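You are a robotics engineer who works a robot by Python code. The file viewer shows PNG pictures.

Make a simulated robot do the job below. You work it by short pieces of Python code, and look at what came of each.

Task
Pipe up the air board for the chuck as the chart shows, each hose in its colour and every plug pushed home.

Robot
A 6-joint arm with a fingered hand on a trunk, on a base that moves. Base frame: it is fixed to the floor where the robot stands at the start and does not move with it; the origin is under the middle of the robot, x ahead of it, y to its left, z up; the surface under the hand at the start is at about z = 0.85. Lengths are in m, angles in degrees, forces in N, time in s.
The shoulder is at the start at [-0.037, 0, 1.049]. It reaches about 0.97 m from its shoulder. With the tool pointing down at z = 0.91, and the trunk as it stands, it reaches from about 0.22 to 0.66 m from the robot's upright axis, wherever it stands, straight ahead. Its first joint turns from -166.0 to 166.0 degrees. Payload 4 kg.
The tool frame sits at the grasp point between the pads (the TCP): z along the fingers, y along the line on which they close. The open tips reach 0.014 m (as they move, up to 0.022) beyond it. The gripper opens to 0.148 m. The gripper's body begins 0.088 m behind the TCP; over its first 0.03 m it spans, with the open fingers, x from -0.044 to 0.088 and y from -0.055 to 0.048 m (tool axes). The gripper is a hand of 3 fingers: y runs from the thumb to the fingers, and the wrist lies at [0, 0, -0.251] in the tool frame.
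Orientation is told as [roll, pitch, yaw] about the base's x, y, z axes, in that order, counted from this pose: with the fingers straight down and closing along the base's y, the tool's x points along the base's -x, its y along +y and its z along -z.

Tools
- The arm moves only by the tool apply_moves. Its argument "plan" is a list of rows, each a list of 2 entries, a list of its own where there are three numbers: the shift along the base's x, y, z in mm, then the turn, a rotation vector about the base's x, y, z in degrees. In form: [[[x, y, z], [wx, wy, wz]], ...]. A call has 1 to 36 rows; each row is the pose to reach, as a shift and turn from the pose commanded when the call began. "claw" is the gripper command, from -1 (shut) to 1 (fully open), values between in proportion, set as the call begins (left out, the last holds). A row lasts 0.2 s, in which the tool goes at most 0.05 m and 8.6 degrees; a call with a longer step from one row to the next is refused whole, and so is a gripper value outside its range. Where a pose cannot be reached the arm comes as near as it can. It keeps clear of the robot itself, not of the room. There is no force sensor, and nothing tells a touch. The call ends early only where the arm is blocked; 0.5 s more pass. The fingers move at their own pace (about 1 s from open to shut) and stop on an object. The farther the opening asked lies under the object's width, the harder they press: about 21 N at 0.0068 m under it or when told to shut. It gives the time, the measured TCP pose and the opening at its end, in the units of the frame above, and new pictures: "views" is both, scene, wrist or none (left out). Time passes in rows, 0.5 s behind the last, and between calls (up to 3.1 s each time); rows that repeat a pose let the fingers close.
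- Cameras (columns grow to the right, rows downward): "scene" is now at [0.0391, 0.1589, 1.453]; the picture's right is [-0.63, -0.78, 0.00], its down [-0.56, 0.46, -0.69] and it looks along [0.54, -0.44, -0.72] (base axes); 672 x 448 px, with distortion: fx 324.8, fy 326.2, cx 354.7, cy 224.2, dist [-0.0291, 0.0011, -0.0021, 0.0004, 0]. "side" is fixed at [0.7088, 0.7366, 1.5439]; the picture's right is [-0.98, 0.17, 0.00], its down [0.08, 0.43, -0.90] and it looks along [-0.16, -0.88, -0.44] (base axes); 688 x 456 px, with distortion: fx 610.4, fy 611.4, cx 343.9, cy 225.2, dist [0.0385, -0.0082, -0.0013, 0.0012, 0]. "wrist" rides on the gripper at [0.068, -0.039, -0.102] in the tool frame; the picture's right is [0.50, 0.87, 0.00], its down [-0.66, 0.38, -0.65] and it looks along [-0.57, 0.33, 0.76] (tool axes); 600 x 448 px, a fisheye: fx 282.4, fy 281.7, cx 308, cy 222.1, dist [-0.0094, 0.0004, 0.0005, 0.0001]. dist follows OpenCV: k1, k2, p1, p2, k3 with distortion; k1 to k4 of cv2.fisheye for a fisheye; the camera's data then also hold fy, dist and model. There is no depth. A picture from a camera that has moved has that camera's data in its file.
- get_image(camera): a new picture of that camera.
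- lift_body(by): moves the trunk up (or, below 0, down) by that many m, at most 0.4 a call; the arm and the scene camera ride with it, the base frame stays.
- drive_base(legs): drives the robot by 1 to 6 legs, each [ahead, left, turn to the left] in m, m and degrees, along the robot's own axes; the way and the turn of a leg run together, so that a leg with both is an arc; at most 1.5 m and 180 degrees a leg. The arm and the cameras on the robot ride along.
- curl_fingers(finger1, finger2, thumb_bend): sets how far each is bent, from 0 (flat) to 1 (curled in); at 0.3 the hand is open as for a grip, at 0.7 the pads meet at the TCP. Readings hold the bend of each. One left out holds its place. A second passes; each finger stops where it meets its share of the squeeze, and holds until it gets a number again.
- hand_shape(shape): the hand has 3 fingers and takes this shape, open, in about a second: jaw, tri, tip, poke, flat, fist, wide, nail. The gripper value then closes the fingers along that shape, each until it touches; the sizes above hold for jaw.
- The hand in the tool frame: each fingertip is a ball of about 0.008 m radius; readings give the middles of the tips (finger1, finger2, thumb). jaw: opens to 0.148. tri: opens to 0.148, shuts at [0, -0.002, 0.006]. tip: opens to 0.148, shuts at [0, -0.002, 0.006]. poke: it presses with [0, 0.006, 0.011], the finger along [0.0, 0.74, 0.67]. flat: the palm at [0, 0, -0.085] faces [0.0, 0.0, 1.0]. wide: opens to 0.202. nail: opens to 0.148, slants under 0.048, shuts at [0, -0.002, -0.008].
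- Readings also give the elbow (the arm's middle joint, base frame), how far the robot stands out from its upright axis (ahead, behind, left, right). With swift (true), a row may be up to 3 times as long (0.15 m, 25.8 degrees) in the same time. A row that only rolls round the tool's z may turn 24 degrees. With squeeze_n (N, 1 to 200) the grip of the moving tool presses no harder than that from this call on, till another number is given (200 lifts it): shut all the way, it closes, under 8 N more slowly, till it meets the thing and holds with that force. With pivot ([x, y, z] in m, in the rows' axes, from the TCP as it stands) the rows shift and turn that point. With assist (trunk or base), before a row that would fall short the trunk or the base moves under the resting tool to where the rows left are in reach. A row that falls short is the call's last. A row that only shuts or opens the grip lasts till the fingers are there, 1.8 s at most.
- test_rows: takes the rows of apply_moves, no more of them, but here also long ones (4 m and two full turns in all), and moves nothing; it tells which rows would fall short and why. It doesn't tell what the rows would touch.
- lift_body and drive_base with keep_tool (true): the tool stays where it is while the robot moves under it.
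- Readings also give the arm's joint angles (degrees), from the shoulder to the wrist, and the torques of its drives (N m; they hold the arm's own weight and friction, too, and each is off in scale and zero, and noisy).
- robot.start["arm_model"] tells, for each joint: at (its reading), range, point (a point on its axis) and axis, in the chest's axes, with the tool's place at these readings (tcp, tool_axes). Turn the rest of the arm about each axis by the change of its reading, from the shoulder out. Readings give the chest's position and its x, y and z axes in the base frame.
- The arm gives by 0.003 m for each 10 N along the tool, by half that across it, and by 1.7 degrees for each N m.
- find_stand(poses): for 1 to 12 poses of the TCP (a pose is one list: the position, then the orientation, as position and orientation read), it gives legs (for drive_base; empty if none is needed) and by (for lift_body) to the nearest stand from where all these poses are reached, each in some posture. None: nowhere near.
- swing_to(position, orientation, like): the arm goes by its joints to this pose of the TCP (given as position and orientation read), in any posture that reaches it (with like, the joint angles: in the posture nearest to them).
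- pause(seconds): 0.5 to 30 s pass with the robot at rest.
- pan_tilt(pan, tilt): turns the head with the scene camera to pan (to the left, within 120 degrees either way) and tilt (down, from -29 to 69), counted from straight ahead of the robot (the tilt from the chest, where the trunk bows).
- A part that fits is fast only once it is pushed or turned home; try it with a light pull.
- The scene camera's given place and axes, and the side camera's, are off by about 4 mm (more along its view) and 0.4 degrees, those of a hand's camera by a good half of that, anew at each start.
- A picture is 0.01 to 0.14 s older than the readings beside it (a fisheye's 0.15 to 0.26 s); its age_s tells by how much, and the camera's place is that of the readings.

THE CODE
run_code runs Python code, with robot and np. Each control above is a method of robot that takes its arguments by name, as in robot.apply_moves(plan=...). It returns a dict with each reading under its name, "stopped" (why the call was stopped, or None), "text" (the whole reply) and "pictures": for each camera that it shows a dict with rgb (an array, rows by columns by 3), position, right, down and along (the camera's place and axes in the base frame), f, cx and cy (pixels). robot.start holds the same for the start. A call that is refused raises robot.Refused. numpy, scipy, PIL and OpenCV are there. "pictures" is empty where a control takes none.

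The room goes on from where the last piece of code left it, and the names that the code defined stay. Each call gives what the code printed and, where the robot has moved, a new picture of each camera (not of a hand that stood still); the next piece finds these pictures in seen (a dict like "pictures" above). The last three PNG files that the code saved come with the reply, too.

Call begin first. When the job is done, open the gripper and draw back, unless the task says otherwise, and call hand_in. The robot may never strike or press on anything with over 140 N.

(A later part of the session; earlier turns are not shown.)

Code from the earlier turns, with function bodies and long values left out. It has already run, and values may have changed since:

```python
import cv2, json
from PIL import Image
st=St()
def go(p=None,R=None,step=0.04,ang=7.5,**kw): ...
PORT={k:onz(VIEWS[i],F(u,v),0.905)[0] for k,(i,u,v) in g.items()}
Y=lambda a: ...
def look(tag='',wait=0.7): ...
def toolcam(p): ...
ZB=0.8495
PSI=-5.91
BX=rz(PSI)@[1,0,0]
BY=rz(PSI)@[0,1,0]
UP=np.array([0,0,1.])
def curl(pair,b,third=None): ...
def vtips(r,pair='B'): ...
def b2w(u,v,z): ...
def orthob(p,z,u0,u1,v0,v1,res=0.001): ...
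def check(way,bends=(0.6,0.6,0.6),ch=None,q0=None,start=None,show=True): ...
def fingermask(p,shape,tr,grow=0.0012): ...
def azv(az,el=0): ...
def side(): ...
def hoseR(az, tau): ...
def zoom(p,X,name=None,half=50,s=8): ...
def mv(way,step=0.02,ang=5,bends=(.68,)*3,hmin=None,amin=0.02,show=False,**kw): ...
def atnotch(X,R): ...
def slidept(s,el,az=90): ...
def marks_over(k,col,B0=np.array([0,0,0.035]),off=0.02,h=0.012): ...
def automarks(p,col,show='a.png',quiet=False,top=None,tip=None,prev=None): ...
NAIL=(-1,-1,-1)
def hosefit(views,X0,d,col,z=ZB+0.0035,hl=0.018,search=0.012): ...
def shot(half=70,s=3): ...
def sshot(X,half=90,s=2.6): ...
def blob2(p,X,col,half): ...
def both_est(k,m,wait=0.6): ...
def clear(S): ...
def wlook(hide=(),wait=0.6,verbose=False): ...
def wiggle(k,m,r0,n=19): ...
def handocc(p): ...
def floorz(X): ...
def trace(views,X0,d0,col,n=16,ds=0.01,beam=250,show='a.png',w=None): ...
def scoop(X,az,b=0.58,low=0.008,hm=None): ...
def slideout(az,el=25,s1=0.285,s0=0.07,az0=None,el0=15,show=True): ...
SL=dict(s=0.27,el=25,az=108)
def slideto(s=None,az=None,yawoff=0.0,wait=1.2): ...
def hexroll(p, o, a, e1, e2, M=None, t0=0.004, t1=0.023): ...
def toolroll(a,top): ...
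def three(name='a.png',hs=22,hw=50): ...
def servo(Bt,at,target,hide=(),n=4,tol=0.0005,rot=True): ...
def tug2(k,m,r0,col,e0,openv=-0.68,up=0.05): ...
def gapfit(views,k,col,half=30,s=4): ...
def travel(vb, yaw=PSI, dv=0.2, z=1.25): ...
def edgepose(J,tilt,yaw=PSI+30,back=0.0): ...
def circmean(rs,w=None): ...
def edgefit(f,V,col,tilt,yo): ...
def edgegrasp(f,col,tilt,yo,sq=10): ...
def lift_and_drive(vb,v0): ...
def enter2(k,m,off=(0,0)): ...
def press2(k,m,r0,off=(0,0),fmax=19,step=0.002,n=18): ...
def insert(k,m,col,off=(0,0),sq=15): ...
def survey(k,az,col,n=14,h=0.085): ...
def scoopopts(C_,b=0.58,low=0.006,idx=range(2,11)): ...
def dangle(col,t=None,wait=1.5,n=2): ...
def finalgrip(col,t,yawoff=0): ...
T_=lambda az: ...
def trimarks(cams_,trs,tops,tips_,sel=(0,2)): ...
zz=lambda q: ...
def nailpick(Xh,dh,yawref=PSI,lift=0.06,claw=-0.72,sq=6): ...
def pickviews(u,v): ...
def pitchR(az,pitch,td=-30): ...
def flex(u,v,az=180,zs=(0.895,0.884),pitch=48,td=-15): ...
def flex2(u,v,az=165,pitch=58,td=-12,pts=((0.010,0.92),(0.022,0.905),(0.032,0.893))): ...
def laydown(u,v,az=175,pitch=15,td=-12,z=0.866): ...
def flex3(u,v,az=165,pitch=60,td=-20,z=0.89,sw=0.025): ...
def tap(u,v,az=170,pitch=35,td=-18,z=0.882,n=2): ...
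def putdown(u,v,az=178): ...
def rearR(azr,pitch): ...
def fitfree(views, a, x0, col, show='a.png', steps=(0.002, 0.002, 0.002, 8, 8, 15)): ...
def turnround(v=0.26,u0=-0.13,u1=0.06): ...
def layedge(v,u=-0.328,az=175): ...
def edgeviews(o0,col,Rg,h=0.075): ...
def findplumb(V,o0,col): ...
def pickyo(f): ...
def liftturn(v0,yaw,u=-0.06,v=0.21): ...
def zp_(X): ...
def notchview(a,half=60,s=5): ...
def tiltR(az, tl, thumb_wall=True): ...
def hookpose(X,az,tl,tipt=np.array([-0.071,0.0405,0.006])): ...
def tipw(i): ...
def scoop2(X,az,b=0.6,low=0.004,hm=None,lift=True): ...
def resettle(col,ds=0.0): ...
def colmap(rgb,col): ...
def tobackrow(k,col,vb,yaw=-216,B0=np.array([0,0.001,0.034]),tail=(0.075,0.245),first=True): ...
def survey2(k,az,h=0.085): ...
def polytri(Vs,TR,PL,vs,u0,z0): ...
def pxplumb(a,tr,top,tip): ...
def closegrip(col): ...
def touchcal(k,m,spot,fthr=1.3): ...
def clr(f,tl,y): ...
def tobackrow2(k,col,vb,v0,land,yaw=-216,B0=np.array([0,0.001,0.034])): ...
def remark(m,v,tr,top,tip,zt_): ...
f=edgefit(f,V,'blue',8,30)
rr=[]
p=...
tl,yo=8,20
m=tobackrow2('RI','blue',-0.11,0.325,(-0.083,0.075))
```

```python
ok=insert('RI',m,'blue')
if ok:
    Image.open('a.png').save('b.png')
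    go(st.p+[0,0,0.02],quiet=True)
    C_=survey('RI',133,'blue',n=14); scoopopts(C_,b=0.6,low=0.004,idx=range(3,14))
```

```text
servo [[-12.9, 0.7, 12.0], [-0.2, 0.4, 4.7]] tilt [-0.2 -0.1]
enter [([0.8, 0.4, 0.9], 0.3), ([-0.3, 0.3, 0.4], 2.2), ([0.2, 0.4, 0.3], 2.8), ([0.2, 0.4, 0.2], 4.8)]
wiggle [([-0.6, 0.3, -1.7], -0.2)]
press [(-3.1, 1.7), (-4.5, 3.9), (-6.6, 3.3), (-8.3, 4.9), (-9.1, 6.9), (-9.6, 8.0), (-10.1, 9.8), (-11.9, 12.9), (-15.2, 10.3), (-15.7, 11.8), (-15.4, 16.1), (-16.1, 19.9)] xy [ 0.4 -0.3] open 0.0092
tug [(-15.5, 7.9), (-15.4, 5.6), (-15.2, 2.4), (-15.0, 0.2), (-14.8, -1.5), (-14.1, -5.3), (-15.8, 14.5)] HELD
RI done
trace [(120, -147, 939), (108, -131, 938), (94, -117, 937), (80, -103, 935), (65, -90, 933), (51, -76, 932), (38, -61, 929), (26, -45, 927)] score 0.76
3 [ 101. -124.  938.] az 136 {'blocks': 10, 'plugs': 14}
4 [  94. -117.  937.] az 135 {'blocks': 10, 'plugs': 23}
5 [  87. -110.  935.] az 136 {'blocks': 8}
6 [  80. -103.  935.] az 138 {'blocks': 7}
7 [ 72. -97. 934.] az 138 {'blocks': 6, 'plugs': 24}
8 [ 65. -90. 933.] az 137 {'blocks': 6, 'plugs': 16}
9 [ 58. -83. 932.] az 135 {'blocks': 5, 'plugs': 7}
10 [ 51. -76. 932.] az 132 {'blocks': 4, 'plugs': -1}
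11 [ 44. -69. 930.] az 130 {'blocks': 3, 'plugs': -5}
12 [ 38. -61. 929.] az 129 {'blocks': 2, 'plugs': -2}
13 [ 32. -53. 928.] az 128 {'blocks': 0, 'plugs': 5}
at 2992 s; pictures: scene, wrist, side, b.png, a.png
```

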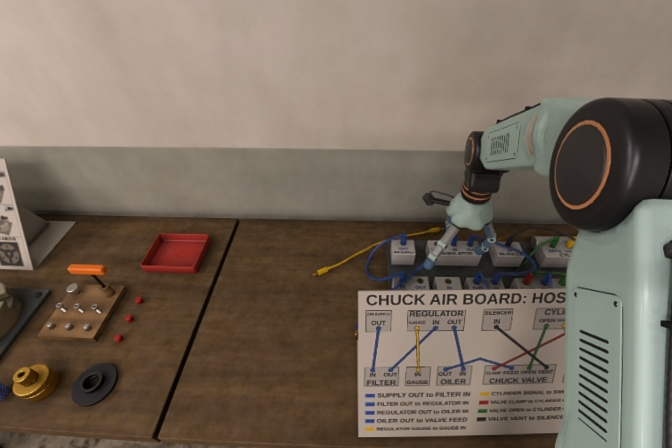

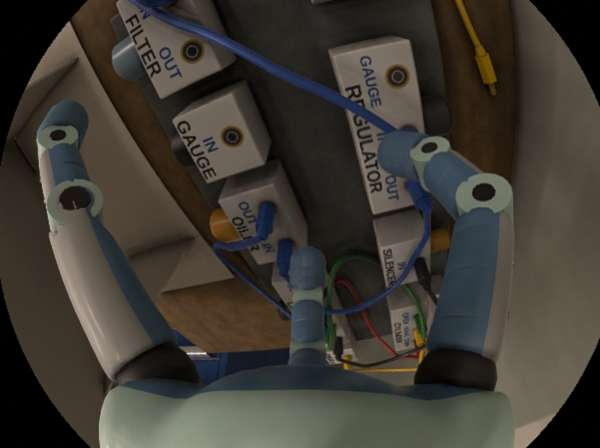

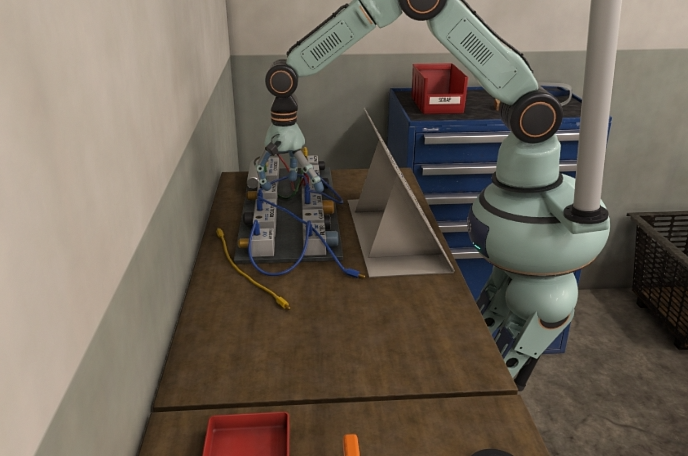

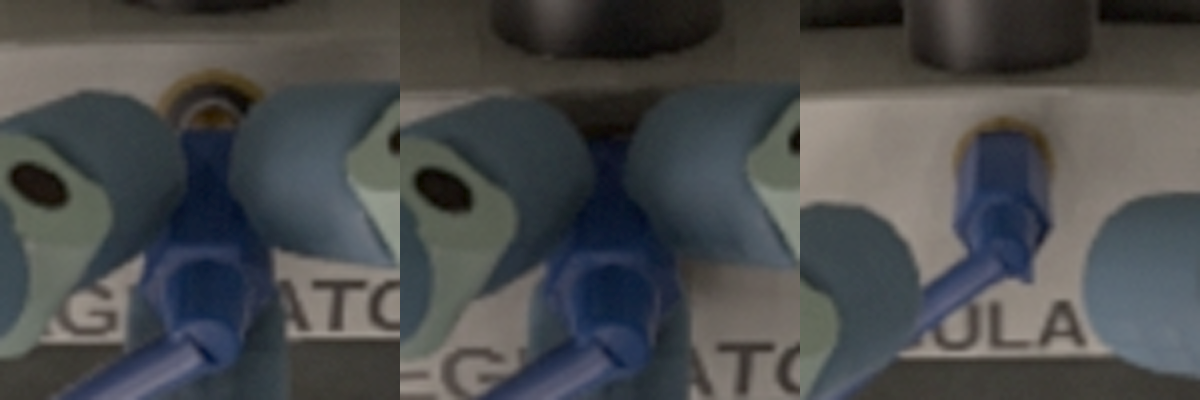

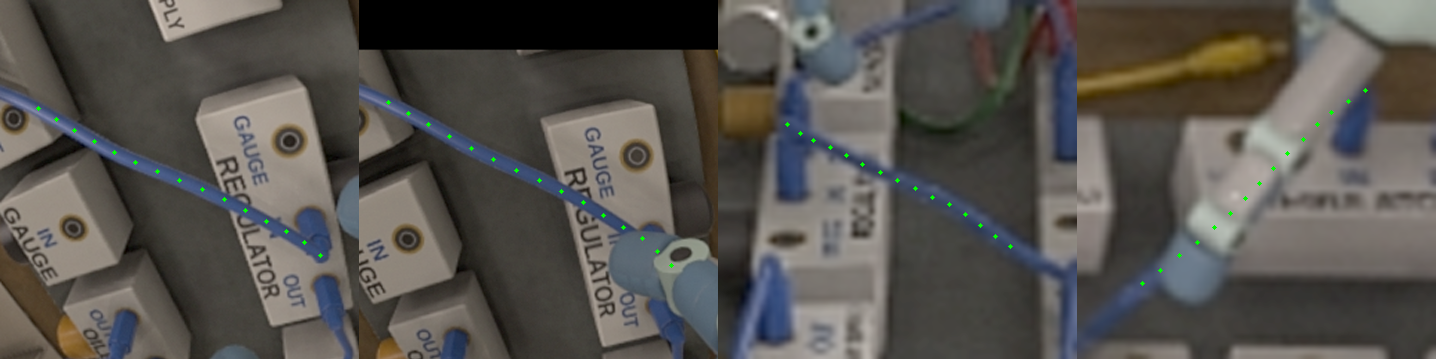

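```python
ok=scoop2(C_[5],136,low=0.003)
if ok:
    Image.open('a.png').save('b.png')
    J1=PORT['RI']+[0,0,0.0345]; go(st.p+[0,0,0.012],quiet=True,step=0.008)
    slideout(120,30,0.275,s0=0.07,az0=135,el0=20); SL.update(s=0.275,el=30,az=120)
    slideto(0.286,wait=0.5)
    t,ro=dangle('blue',[0,-0.028,-0.016])
```

```text
end [ 2. 44.  0. 79.  0. 51. 44.] e 0.0000 marg [162.  74.  68. 164.  61. 128.] min|J6| 51 jump 3 arm {} hand {'blocks': 8, 'plugs': 30}
[0.7, 0.7, 0.0] [[7.0, 3.6, 6.4], [-7.3, 2.2, 6.1], [-0.2, -111.9, -15.4]]
closed
end [-17.  25.   0.  88.  -2.  62.  80.] e 0.0000 marg [147.  78.  57. 162.  53.  92.] min|J6| 52 jump 5 arm {} hand {'plugs': 20}
top in tool [  0.9 -28.7 -15.2] roll 27 score 1512
  flats at 38 q 0.27
top in tool [  0.2 -28.7 -14.8] roll 27 score 1486
  flats at 38 q 0.26
at 3013 s; pictures: scene, wrist, side, b.png, a.png
```

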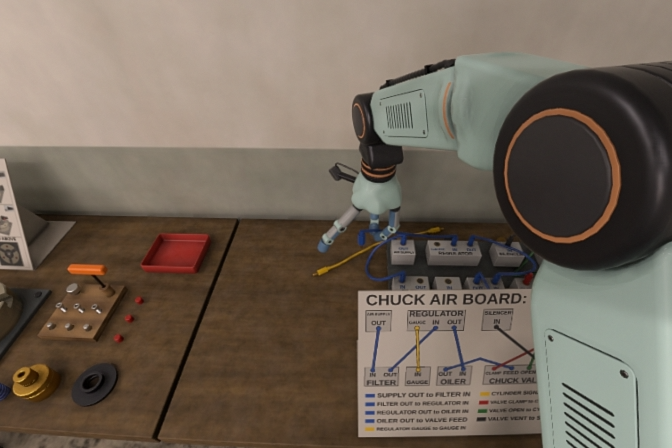

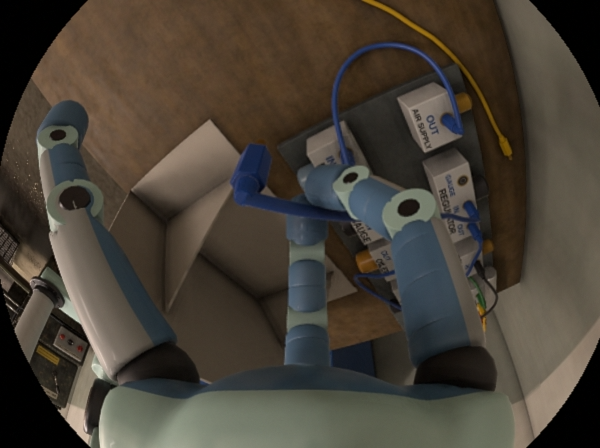

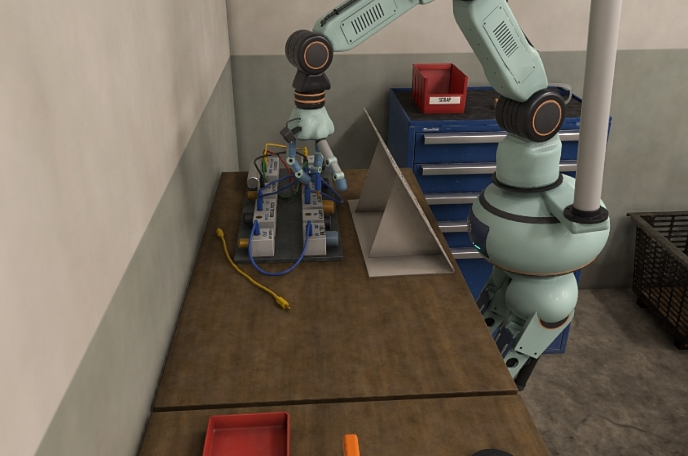

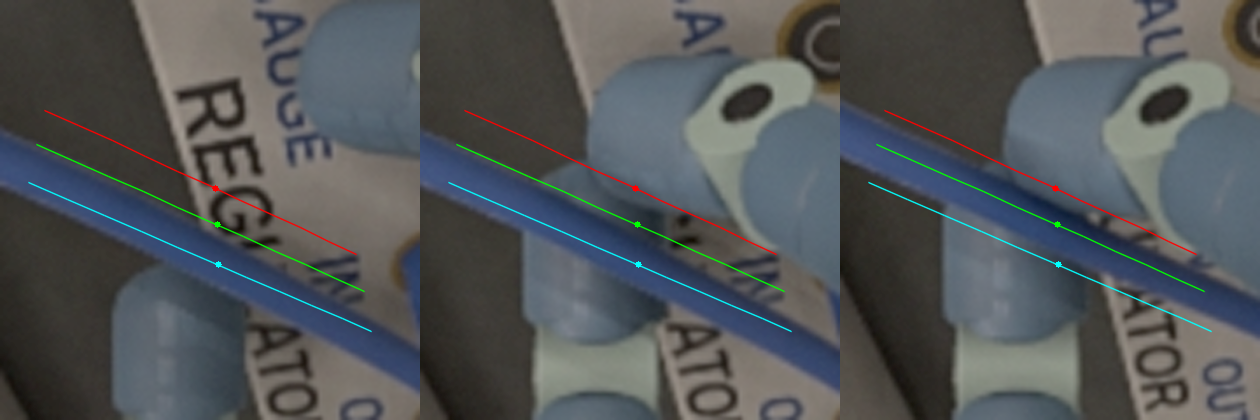

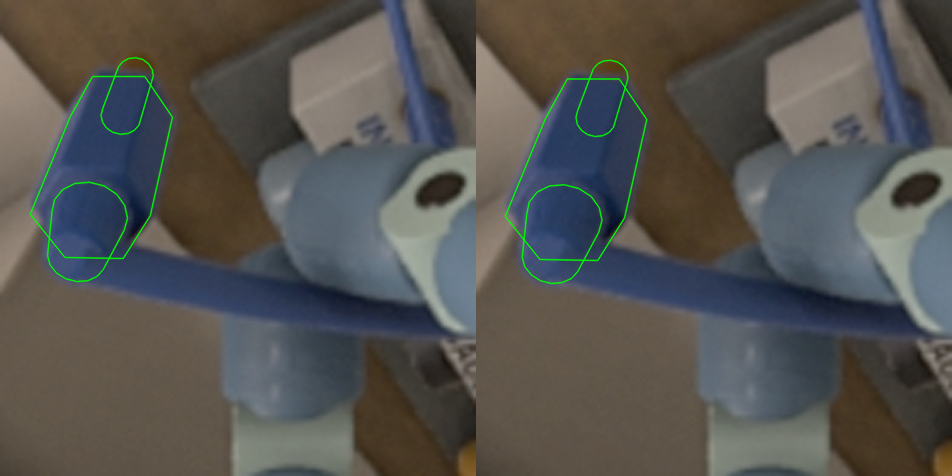

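```python
curl('A',None,0.45)
R_=T_(139); c=check([(atnotch(slidept(0.305,33,139),R_),R_)],bends=(.7,.7,.45))
assert c['hand']['chart']>0.015
SL['el']=33; slideto(0.292,az=139,wait=0.5); slideto(0.297,wait=0.5)
t,ro=dangle('blue',[0,-0.018,-0.014]); print(vtips(st.r,'A').tolist())
if -0.019<t[2]<-0.011:
    m=finalgrip('blue',t); print(m and (m['ok'],m['A'].round(4),m['B'].round(4),m['a'].round(3)))
```

```text
end [-16.  12.   0. 104.  -2.  59.  59.] e 0.0000 marg [146.  96.  43. 162.  54.  96.] min|J6| 59 jump 6 arm {} hand {'chart': 32}
top in tool [  0.2 -15.7 -14.9] roll 58 score 1485
  flats at 56 q 0.26
top in tool [  0.2 -15.7 -14.8] roll 58 score 1488
  flats at 56 q 0.27
[[6.4, 4.0, 5.6], [-7.6, 3.1, 5.8], [0.0, -54.4, 5.9]]
top in tool [ -0.1 -11.4 -13. ] roll 60 score 1191
(54, 0.5481882199078746) {'s': np.float64(0.3013197203848559), 'el': 33, 'az': 139}
[[6.2, 6.3, 4.5], [-7.0, 5.8, 4.8], [0.0, -17.1, 8.4]]
[[5.4, 8.1, 5.4], [-6.7, 7.7, 6.3], [0.3, -16.3, 7.9]] 0.0038
top [ -0.8  -4.6 -12.6] tip [-0.   0.3 37.2] tilt x,y [0.9 5.6] res [ 0.  -0.4 -1.1  0.1]
   px [295.6 219.2] [307.  164.6] scores 0.87 0.16
(np.False_, array([-0.0008, -0.0046, -0.0126]), array([-0.    ,  0.0003,  0.0372]), array([0.016, 0.099, 0.995]))
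at 3036 s; pictures: scene, wrist, side, a.png
```

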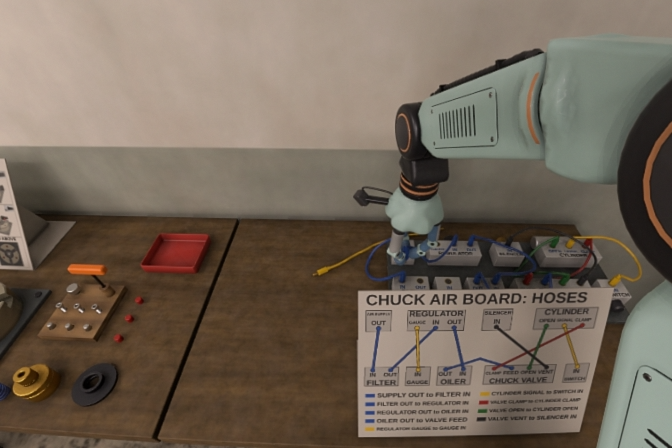

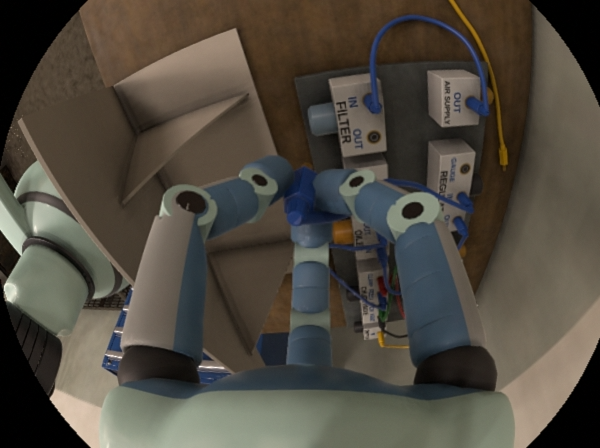

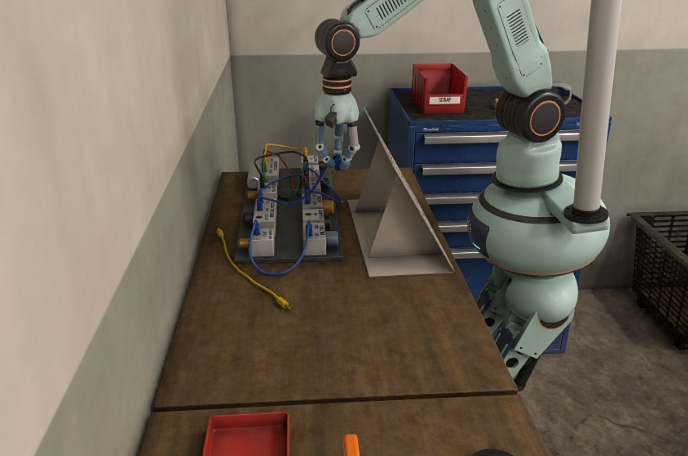

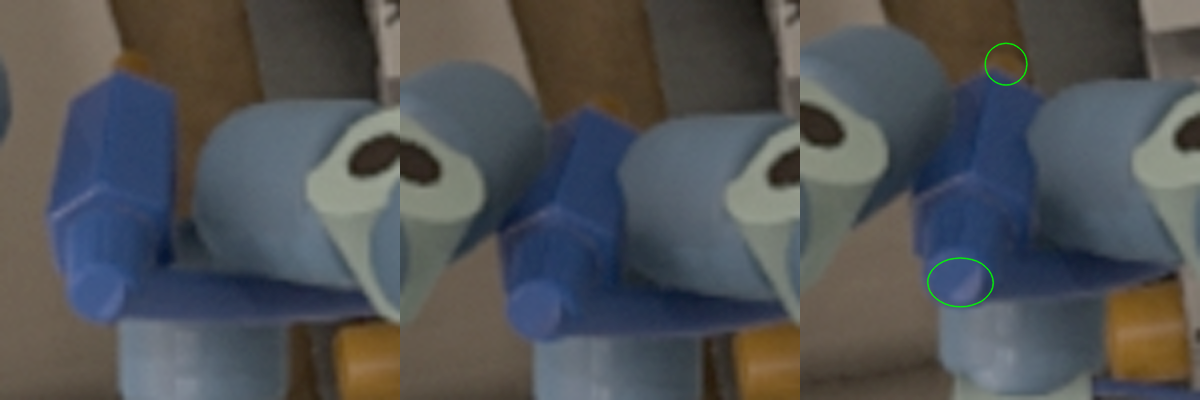

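```python
way=[(b2w(-0.04,-0.03,1.155),T_(120)),(b2w(-0.02,-0.09,1.18),T_(90)),(b2w(-0.035,-0.11,1.13),T_(65)),(b2w(-0.025,-0.075,1.06),T_(60)),(b2w(-0.012,-0.048,1.005),T_(60))]
mv(way,step=0.012,ang=5,show=True); a=look(wait=1.0); print(st.r['opening'],vtips(st.r,'A').tolist())
Image.fromarray(zoom(side(),b2w(0.03,-0.12,0.95),half=70,s=5)[0]).save('c.png')
```

```text
end [ -5.  26.   0. 100.  -1.  49. 127.] e 0.0000 marg [152.  92.  46. 163.  42.  45.] min|J6| 49 jump 5 arm {} hand {}
0.0039 [[5.4, 8.1, 5.4], [-6.2, 7.0, 5.8], [0.3, -16.3, 7.9]]
at 3044 s; pictures: scene, wrist, side, c.png
```

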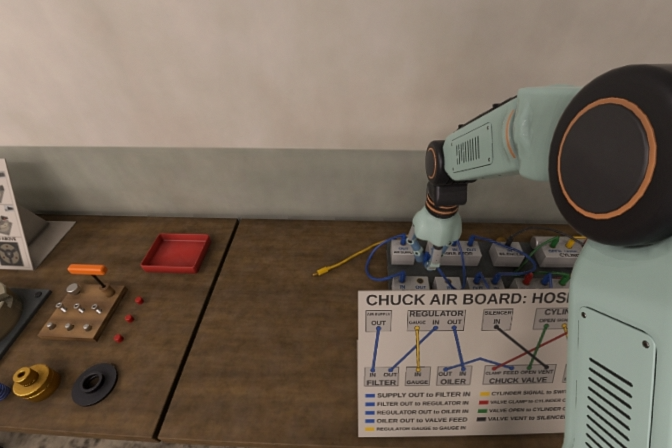

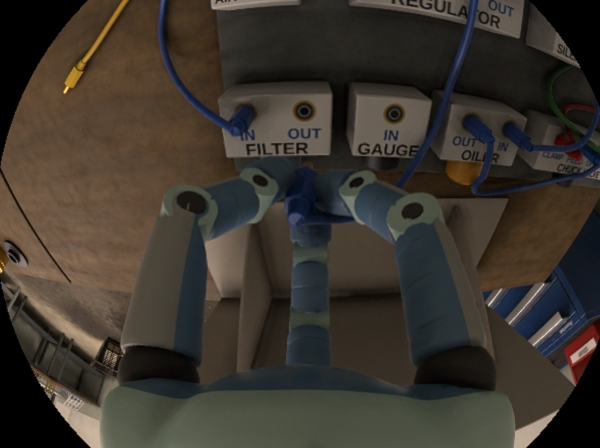

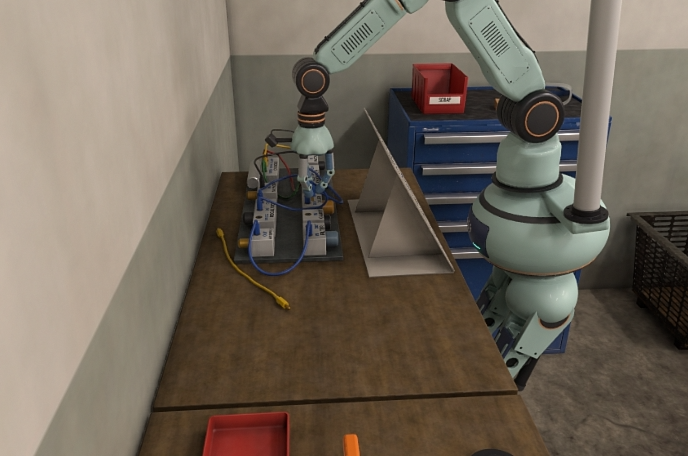

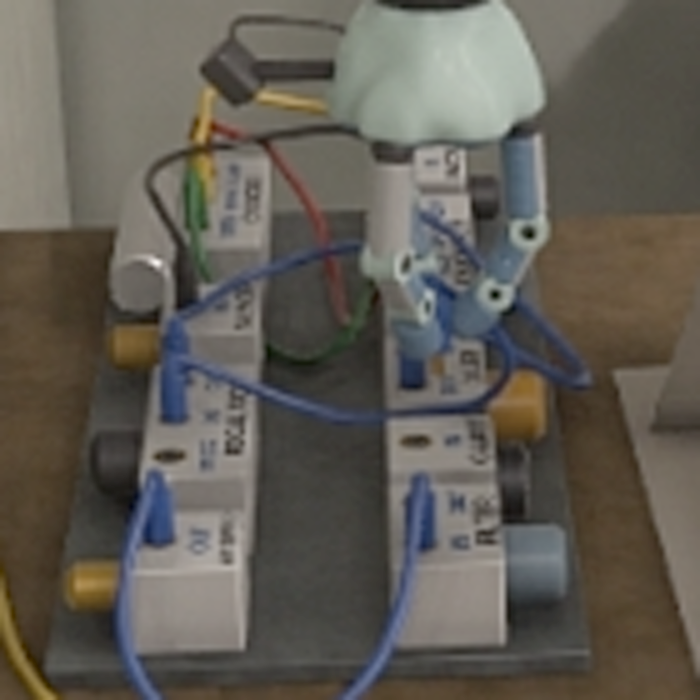

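```python
m=marks_over('FO','blue',B0=np.array([0.0,0.0005,0.037])); Image.fromarray(m['im']).save('c.png')
assert np.degrees(np.arccos(m['a'][2]))<11
ez,F,im=touchcal('FO',m,-0.010*BX-0.011*BY)
zt_=m['B'][2]+ez/1000; print('tip z',zt_)
v=wlook(wait=0.5); m2=automarks(v,'blue',show=None,prev=m)
imz,trz=zoom(toolcam(v),np.array([0,0,0.004]),half=50,s=8)
Image.fromarray((255*(imz/255.)**0.65).astype(np.uint8)).save('a.png'); Image.fromarray(m2['im']).save('b.png')
```

```text
top [  1.4  -3.2 -15.2] tip [-0.1  0.4 34.6] tilt x,y [-1.7  4.1] res [ 0.   0.6  1.4 -0.1]
   px [301.  221.2] [307.1 166.9] scores 0.45 0.31
servo [[-1.7, 12.9, 13.7], [-0.0, -0.1, 7.1]] tilt [ 0.1 -0.3]
touch [(2.2, -0.4), (1.4, -1.2), (-0.6, -0.8), (-1.0, 1.3), (-0.4, 3.7)]
tip z 0.03418106202099329
top [  0.8  -2.4 -14.6] tip [-0.1  0.6 35.3] tilt x,y [-1.   3.4] res [ 0.   0.5  1.  -0.1]
   px [302.1 221.9] [307.5 166.5] scores 0.46 0.43
at 3058 s; pictures: scene, wrist, side, c.png, a.png, b.png
```

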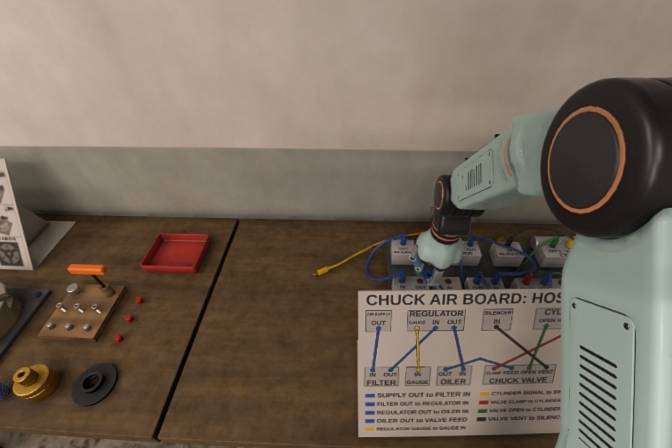

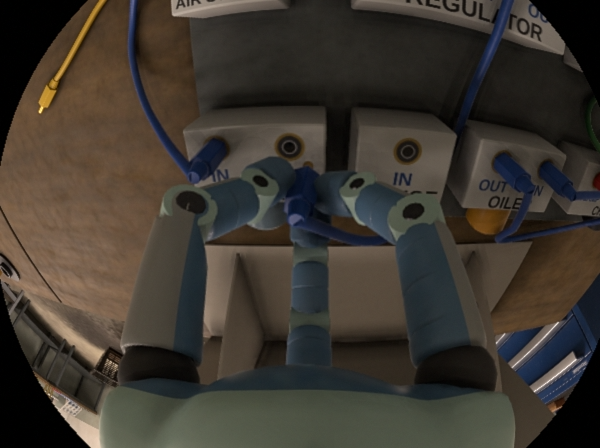

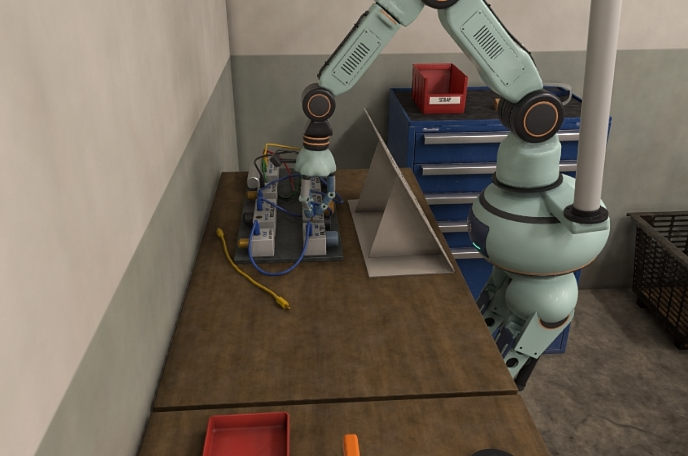

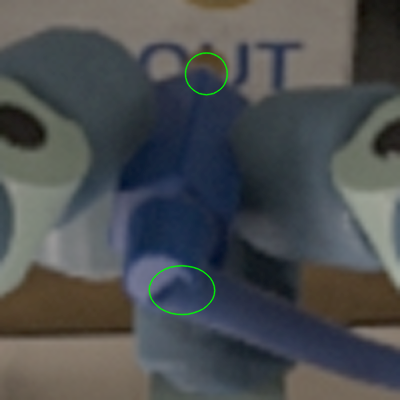

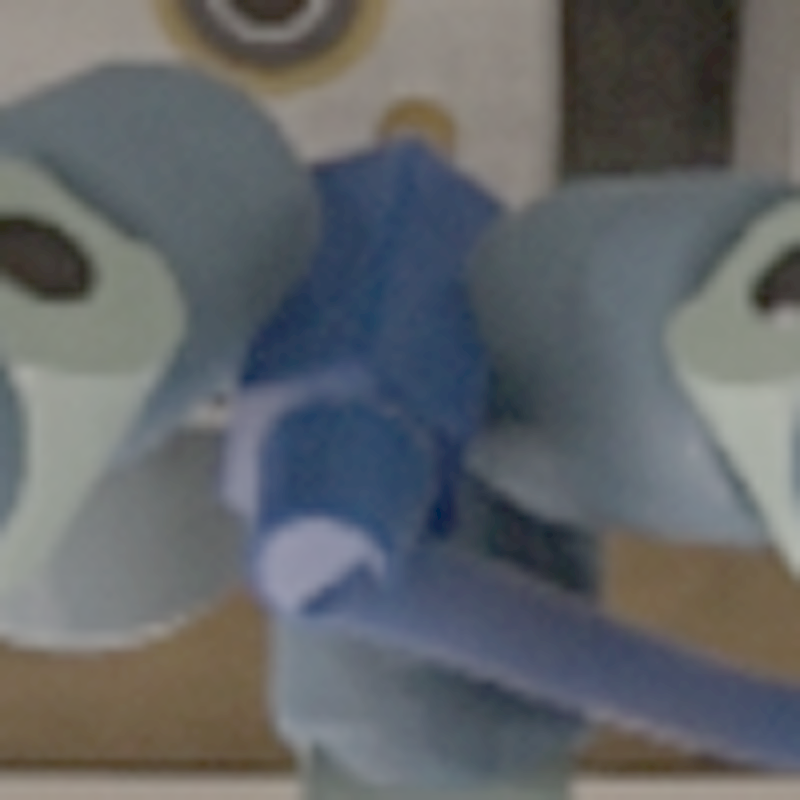

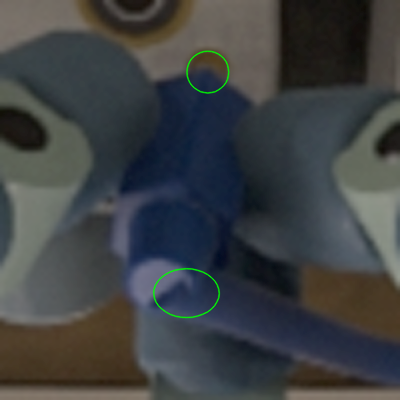

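```python
remark(m,v,trz,(320,568),(417,140),0.0342)
ok=insert('FO',m,'blue',sq=14)
```

```text
[  1.2  -5.6 -15.4   0.8   0.3  34.2] [-0.5  6.8]
servo [[-9.1, -11.1, 6.7], [1.0, 0.3, 6.6], [1.0, 0.3, 5.6], [-0.1, -0.7, 4.7]] tilt [0.1 0.1]
enter [([-0.7, -0.6, -1.9], 1.3), ([-0.0, -0.3, -3.2], 0.9), ([-0.2, -0.3, -3.6], 2.4), ([-0.6, 0.4, -4.9], 2.8)]
press [(-7.1, 2.9), (-9.6, 3.7), (-10.5, 6.1), (-11.4, 9.2), (-11.9, 11.7), (-13.8, 9.3), (-16.3, 9.7), (-16.6, 13.7), (-17.2, 16.4), (-17.6, 20.8)] xy [-1.3  0.4] open 0.005
tug [(-16.3, 6.6), (-16.3, 5.2), (-15.5, 1.5), (-15.4, -2.0), (-15.3, -4.3), (-17.7, 17.7)] HELD
FO done
at 3090 s; pictures: scene, wrist, side, a.png
```

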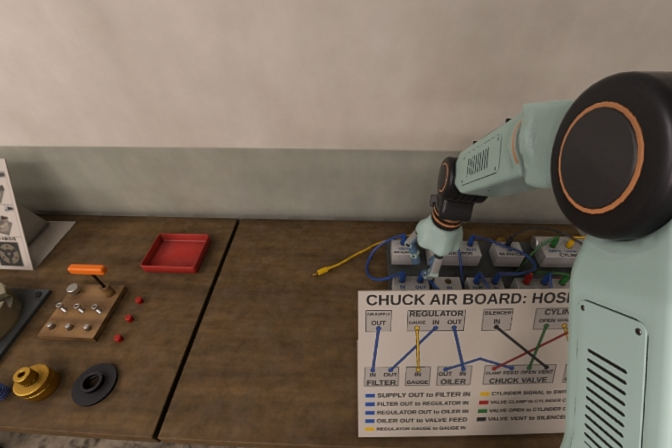

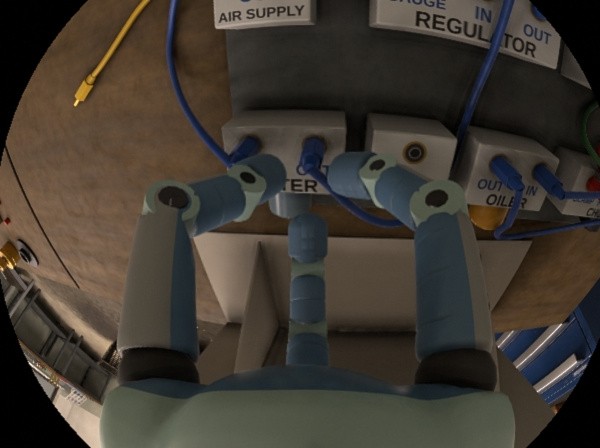

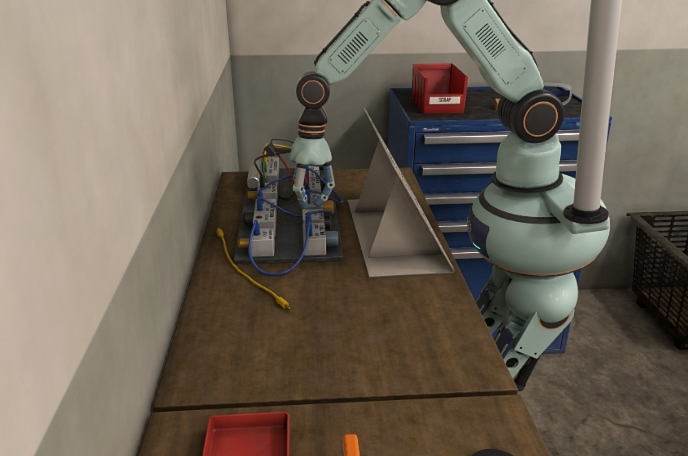

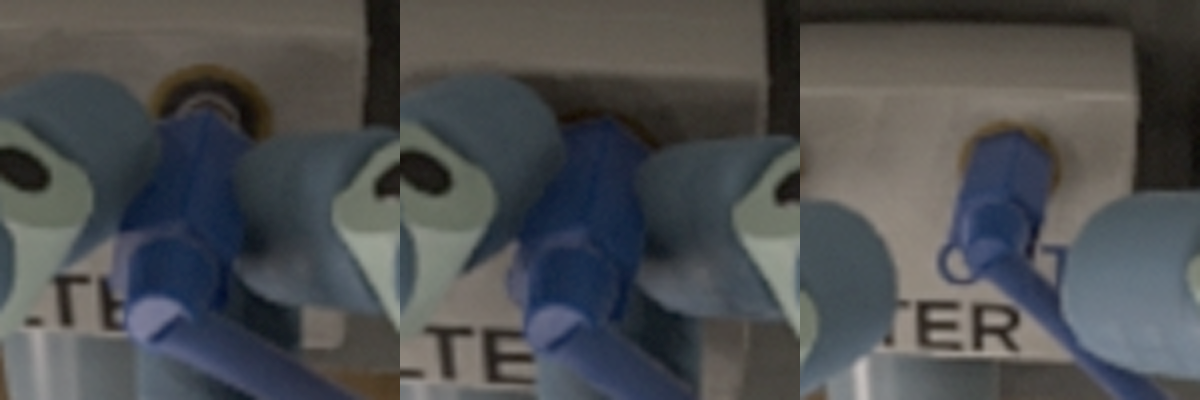

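```python
go(claw=-0.5,quiet=True); go(st.p+[0,0,0.06],quiet=True,step=0.01); mv([(st.p+[0,0,0.02],T_(80))],bends=(.6,)*3)
Image.fromarray(zoom(side(),b2w(0.03,-0.12,0.93),half=70,s=5)[0]).save('c.png')
travel(-0.015,dv=0.22,yaw=PSI-45)
robot.hand_shape(shape='nail'); go(claw=-0.72,quiet=True)
Rg=hoseR(135,0)
mv([(b2w(0.03,0.18,1.1),Rg),(b2w(0.105,0.135,0.97),Rg)],bends=NAIL,step=0.035,show=True); a1=look(wait=0.6)
mv([(b2w(0.10,0.155,0.935),Rg)],bends=NAIL,show=True); a2=look(wait=0.6)
Image.fromarray(np.hstack([orthob(p,ZB+0.004,0.0,0.22,0.03,0.27,res=0.0005) for p in (a1,a2)])).save('b.png')
```

```text
base [-0.503  -0.0119] -4.2 tcp [-0.0674  0.2072  1.2499] [-26.4, 13.3, 0.0, 77.1, -2.5, 84.5, -16.6]
end [-12.  47.   0.  66.  -1.  61. -31.] e 0.0000 marg [139.  71.  64. 162.  33. 141.] min|J6| 61 jump 3 arm {} hand {}
end [-14.  49.   0.  67.  -2.  58. -29.] e 0.0000 marg [150.  69.  65. 162.  56. 142.] min|J6| 58 jump 2 arm {} hand {}
at 3110 s; pictures: scene, wrist, side, c.png, b.png
```

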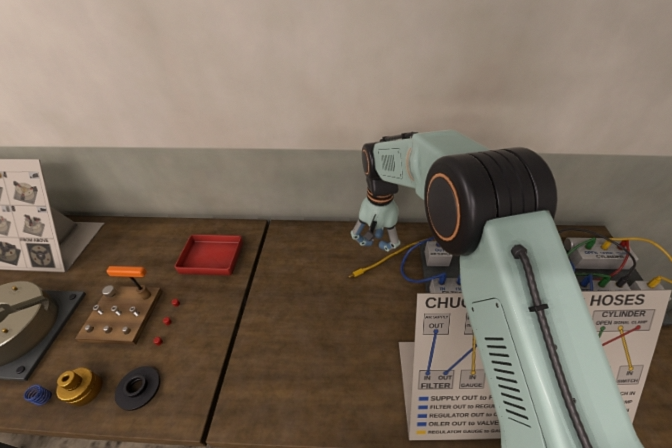

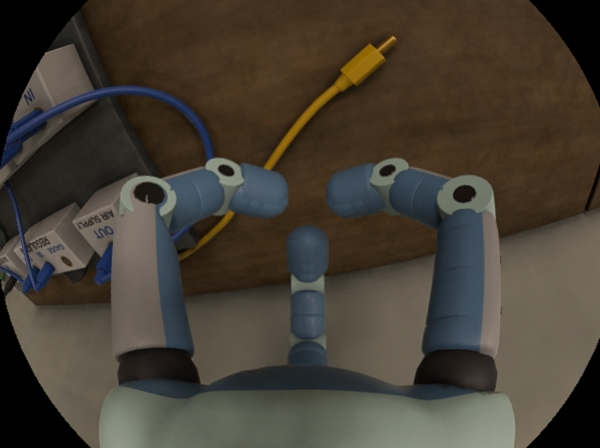

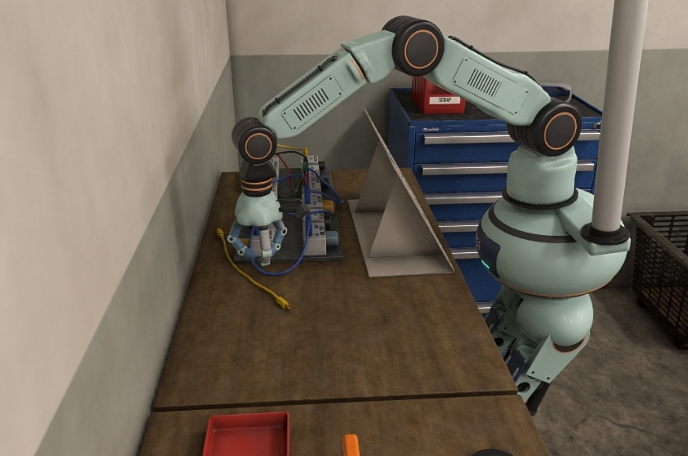

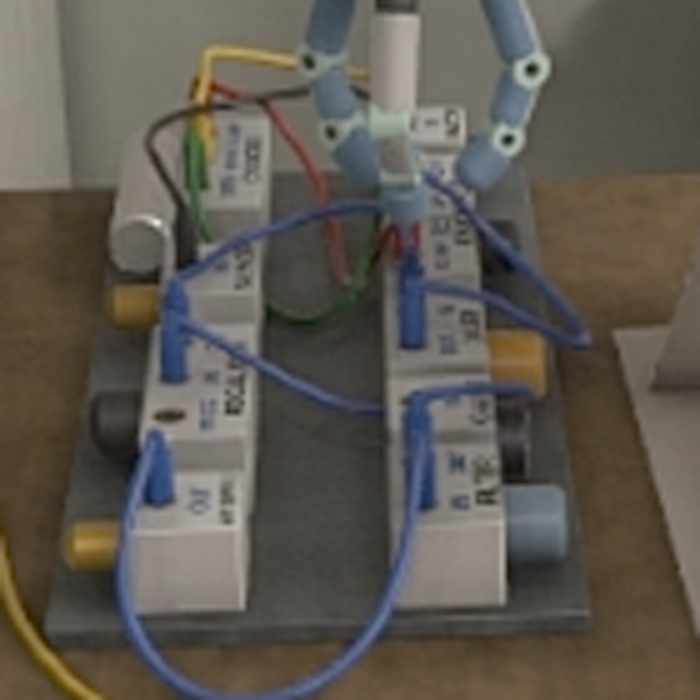

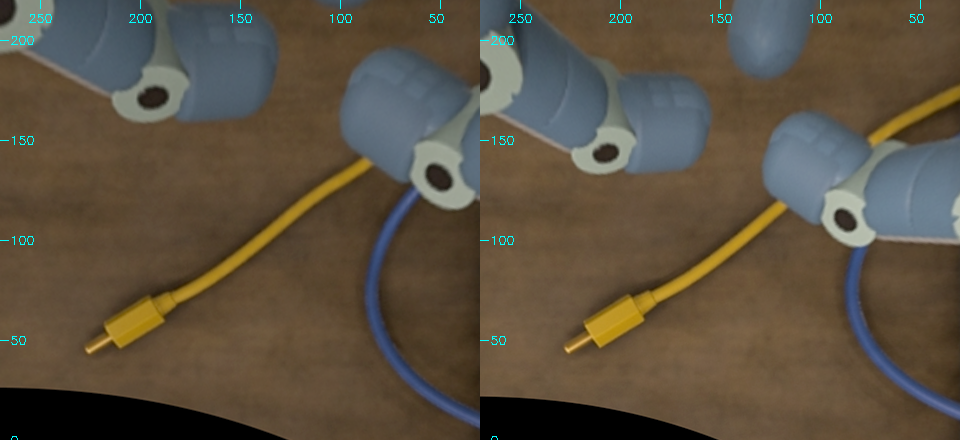

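```python
Xh,dh,im0=hosefit([a1,a2],b2w(0.102,0.141,0),azv(130+PSI),'yellow',search=0.006)
im=nailpick(Xh,dh,yawref=PSI-48,lift=0.06); Image.fromarray(np.hstack([im0[60:420,60:420],im])).save('a.png')
```

```text
hose b [100.4 139.7 853. ] score 166
feel steps 7 F 2.1 tcp z -1.0
[[8.9, 6.0, -7.6], [-7.8, 6.3, -8.4], [0.2, -9.5, -7.0]] 0.0032
at 3129 s; pictures: scene, wrist, side, a.png
```

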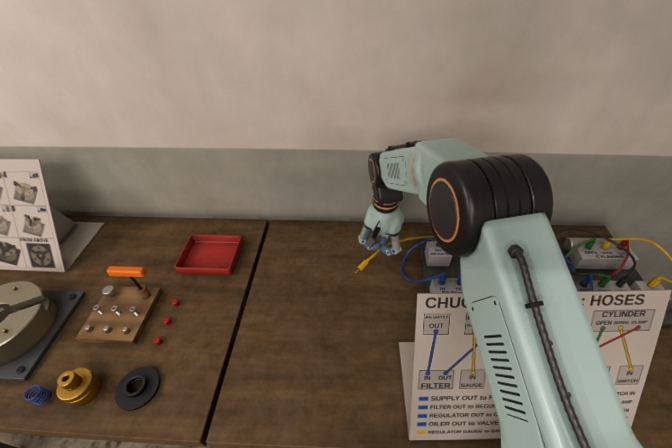

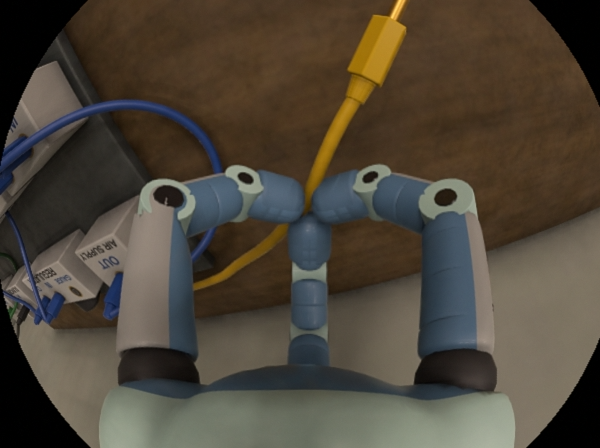

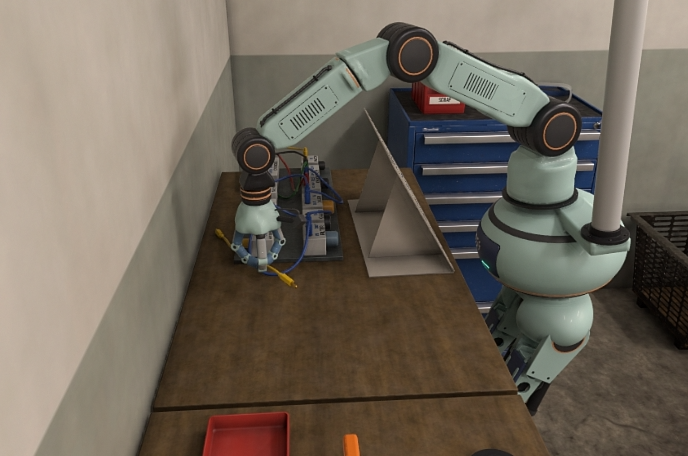

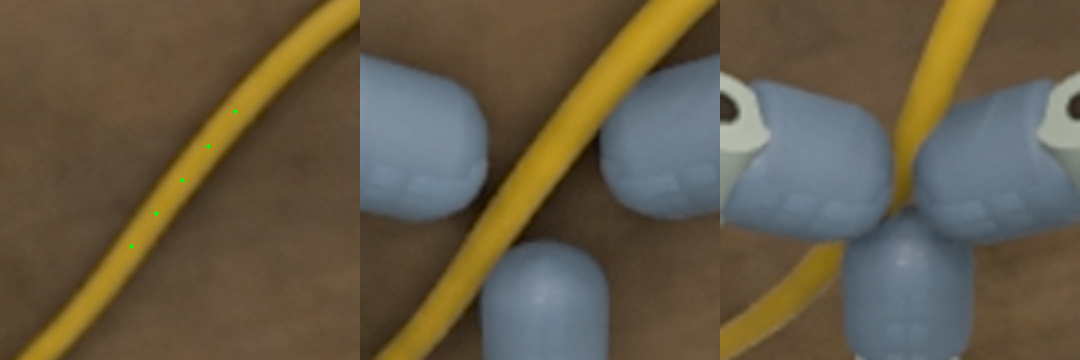

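```python
mv([(b2w(0.09,0.21,0.90),hoseR(122,0)),(b2w(0.05,0.33,0.89),hoseR(122,0)),(b2w(-0.03,0.405,0.88),hoseR(150,0)),(b2w(-0.14,0.42,0.87),hoseR(172,0)),(b2w(-0.145,0.42,0.858),hoseR(175,0))],bends=NAIL,step=0.014,ang=5,show=True)
i0=side()['rgb'][200:420,150:520]
mv([(b2w(-0.13,0.33,0.858),hoseR(175,0)),(b2w(-0.11,0.30,0.858),hoseR(175,0))],bends=NAIL,step=0.012)
i1=side()['rgb'][200:420,150:520]
go(st.p+[0,0,0.06],step=0.01,quiet=True); a=look(wait=0.7)
Image.fromarray(cv2.resize(np.hstack([i0,i1]),None,fx=1.8,fy=1.8,interpolation=cv2.INTER_CUBIC)).save('a.png')
```

```text
end [-47.  49.   0.  87.  -7.  40. -31.] e 0.0000 marg [117.  60.  57. 157.  57. 141.] min|J6| 40 jump 6 arm {} hand {'bench': 8}
at 3141 s; pictures: scene, wrist, side, a.png
```

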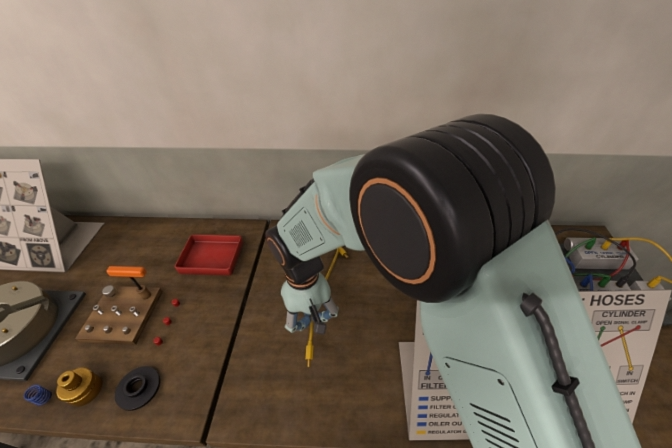

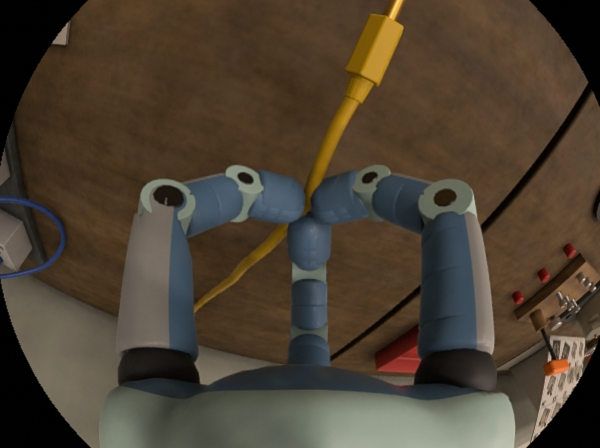

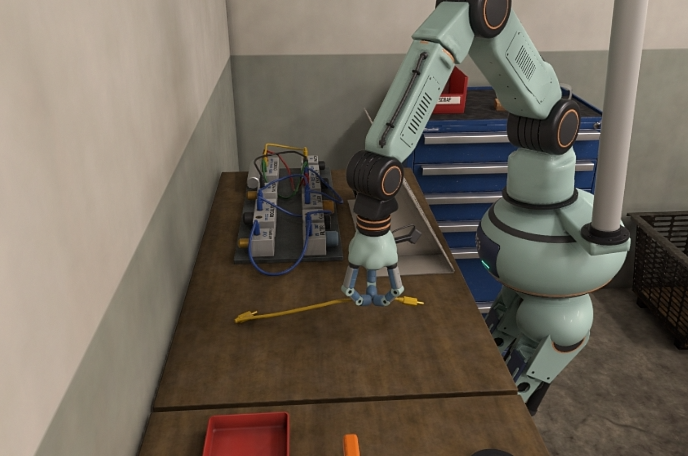

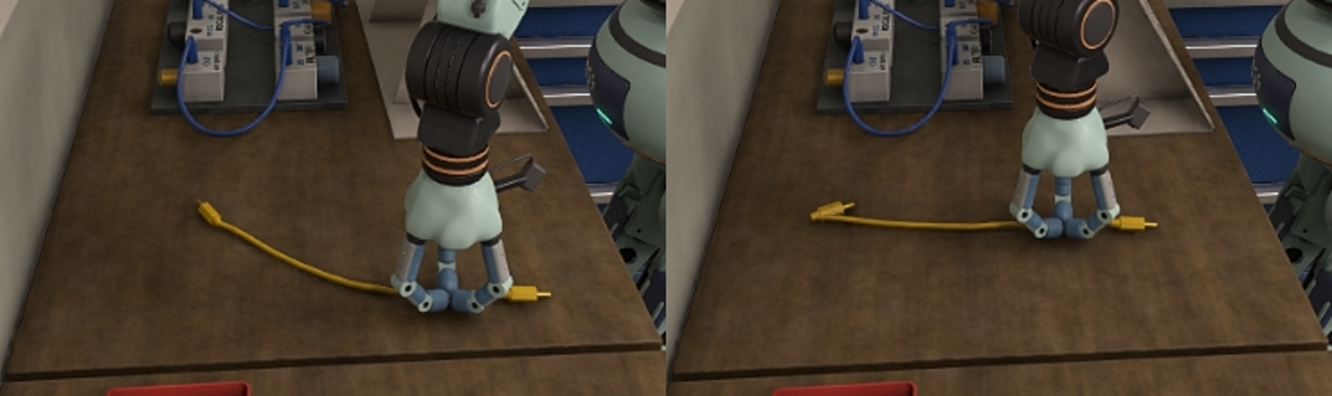

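```python
mv([(b2w(-0.15,0.29,0.90),hoseR(178,0)),(b2w(-0.155,0.285,0.857),hoseR(178,0))],bends=NAIL,step=0.012)
go(claw=-0.65,quiet=True); robot.pause(seconds=0.5); go(st.p+[0,0,0.06],step=0.012,quiet=True); go(claw=-0.72,quiet=True)
mv([(b2w(-0.02,0.30,0.95),Y(PSI))],bends=NAIL,step=0.03); a1=look(wait=0.6)
mv([(b2w(-0.025,0.29,0.91),Y(PSI))],bends=NAIL); a2=look(wait=0.6)
Xh,dh,im0=hosefit([a1,a2],b2w(-0.045,0.29,0),BX,'yellow',search=0.02)
s_=side(); Image.fromarray(orthob(s_,ZB+0.004,-0.34,0.27,0.1,0.5)).save('b.png'); Image.fromarray(im0).save('a.png')
```

```text
hose b [-45.  276.5 853. ] score 163
at 3151 s; pictures: scene, wrist, side, b.png, a.png
```

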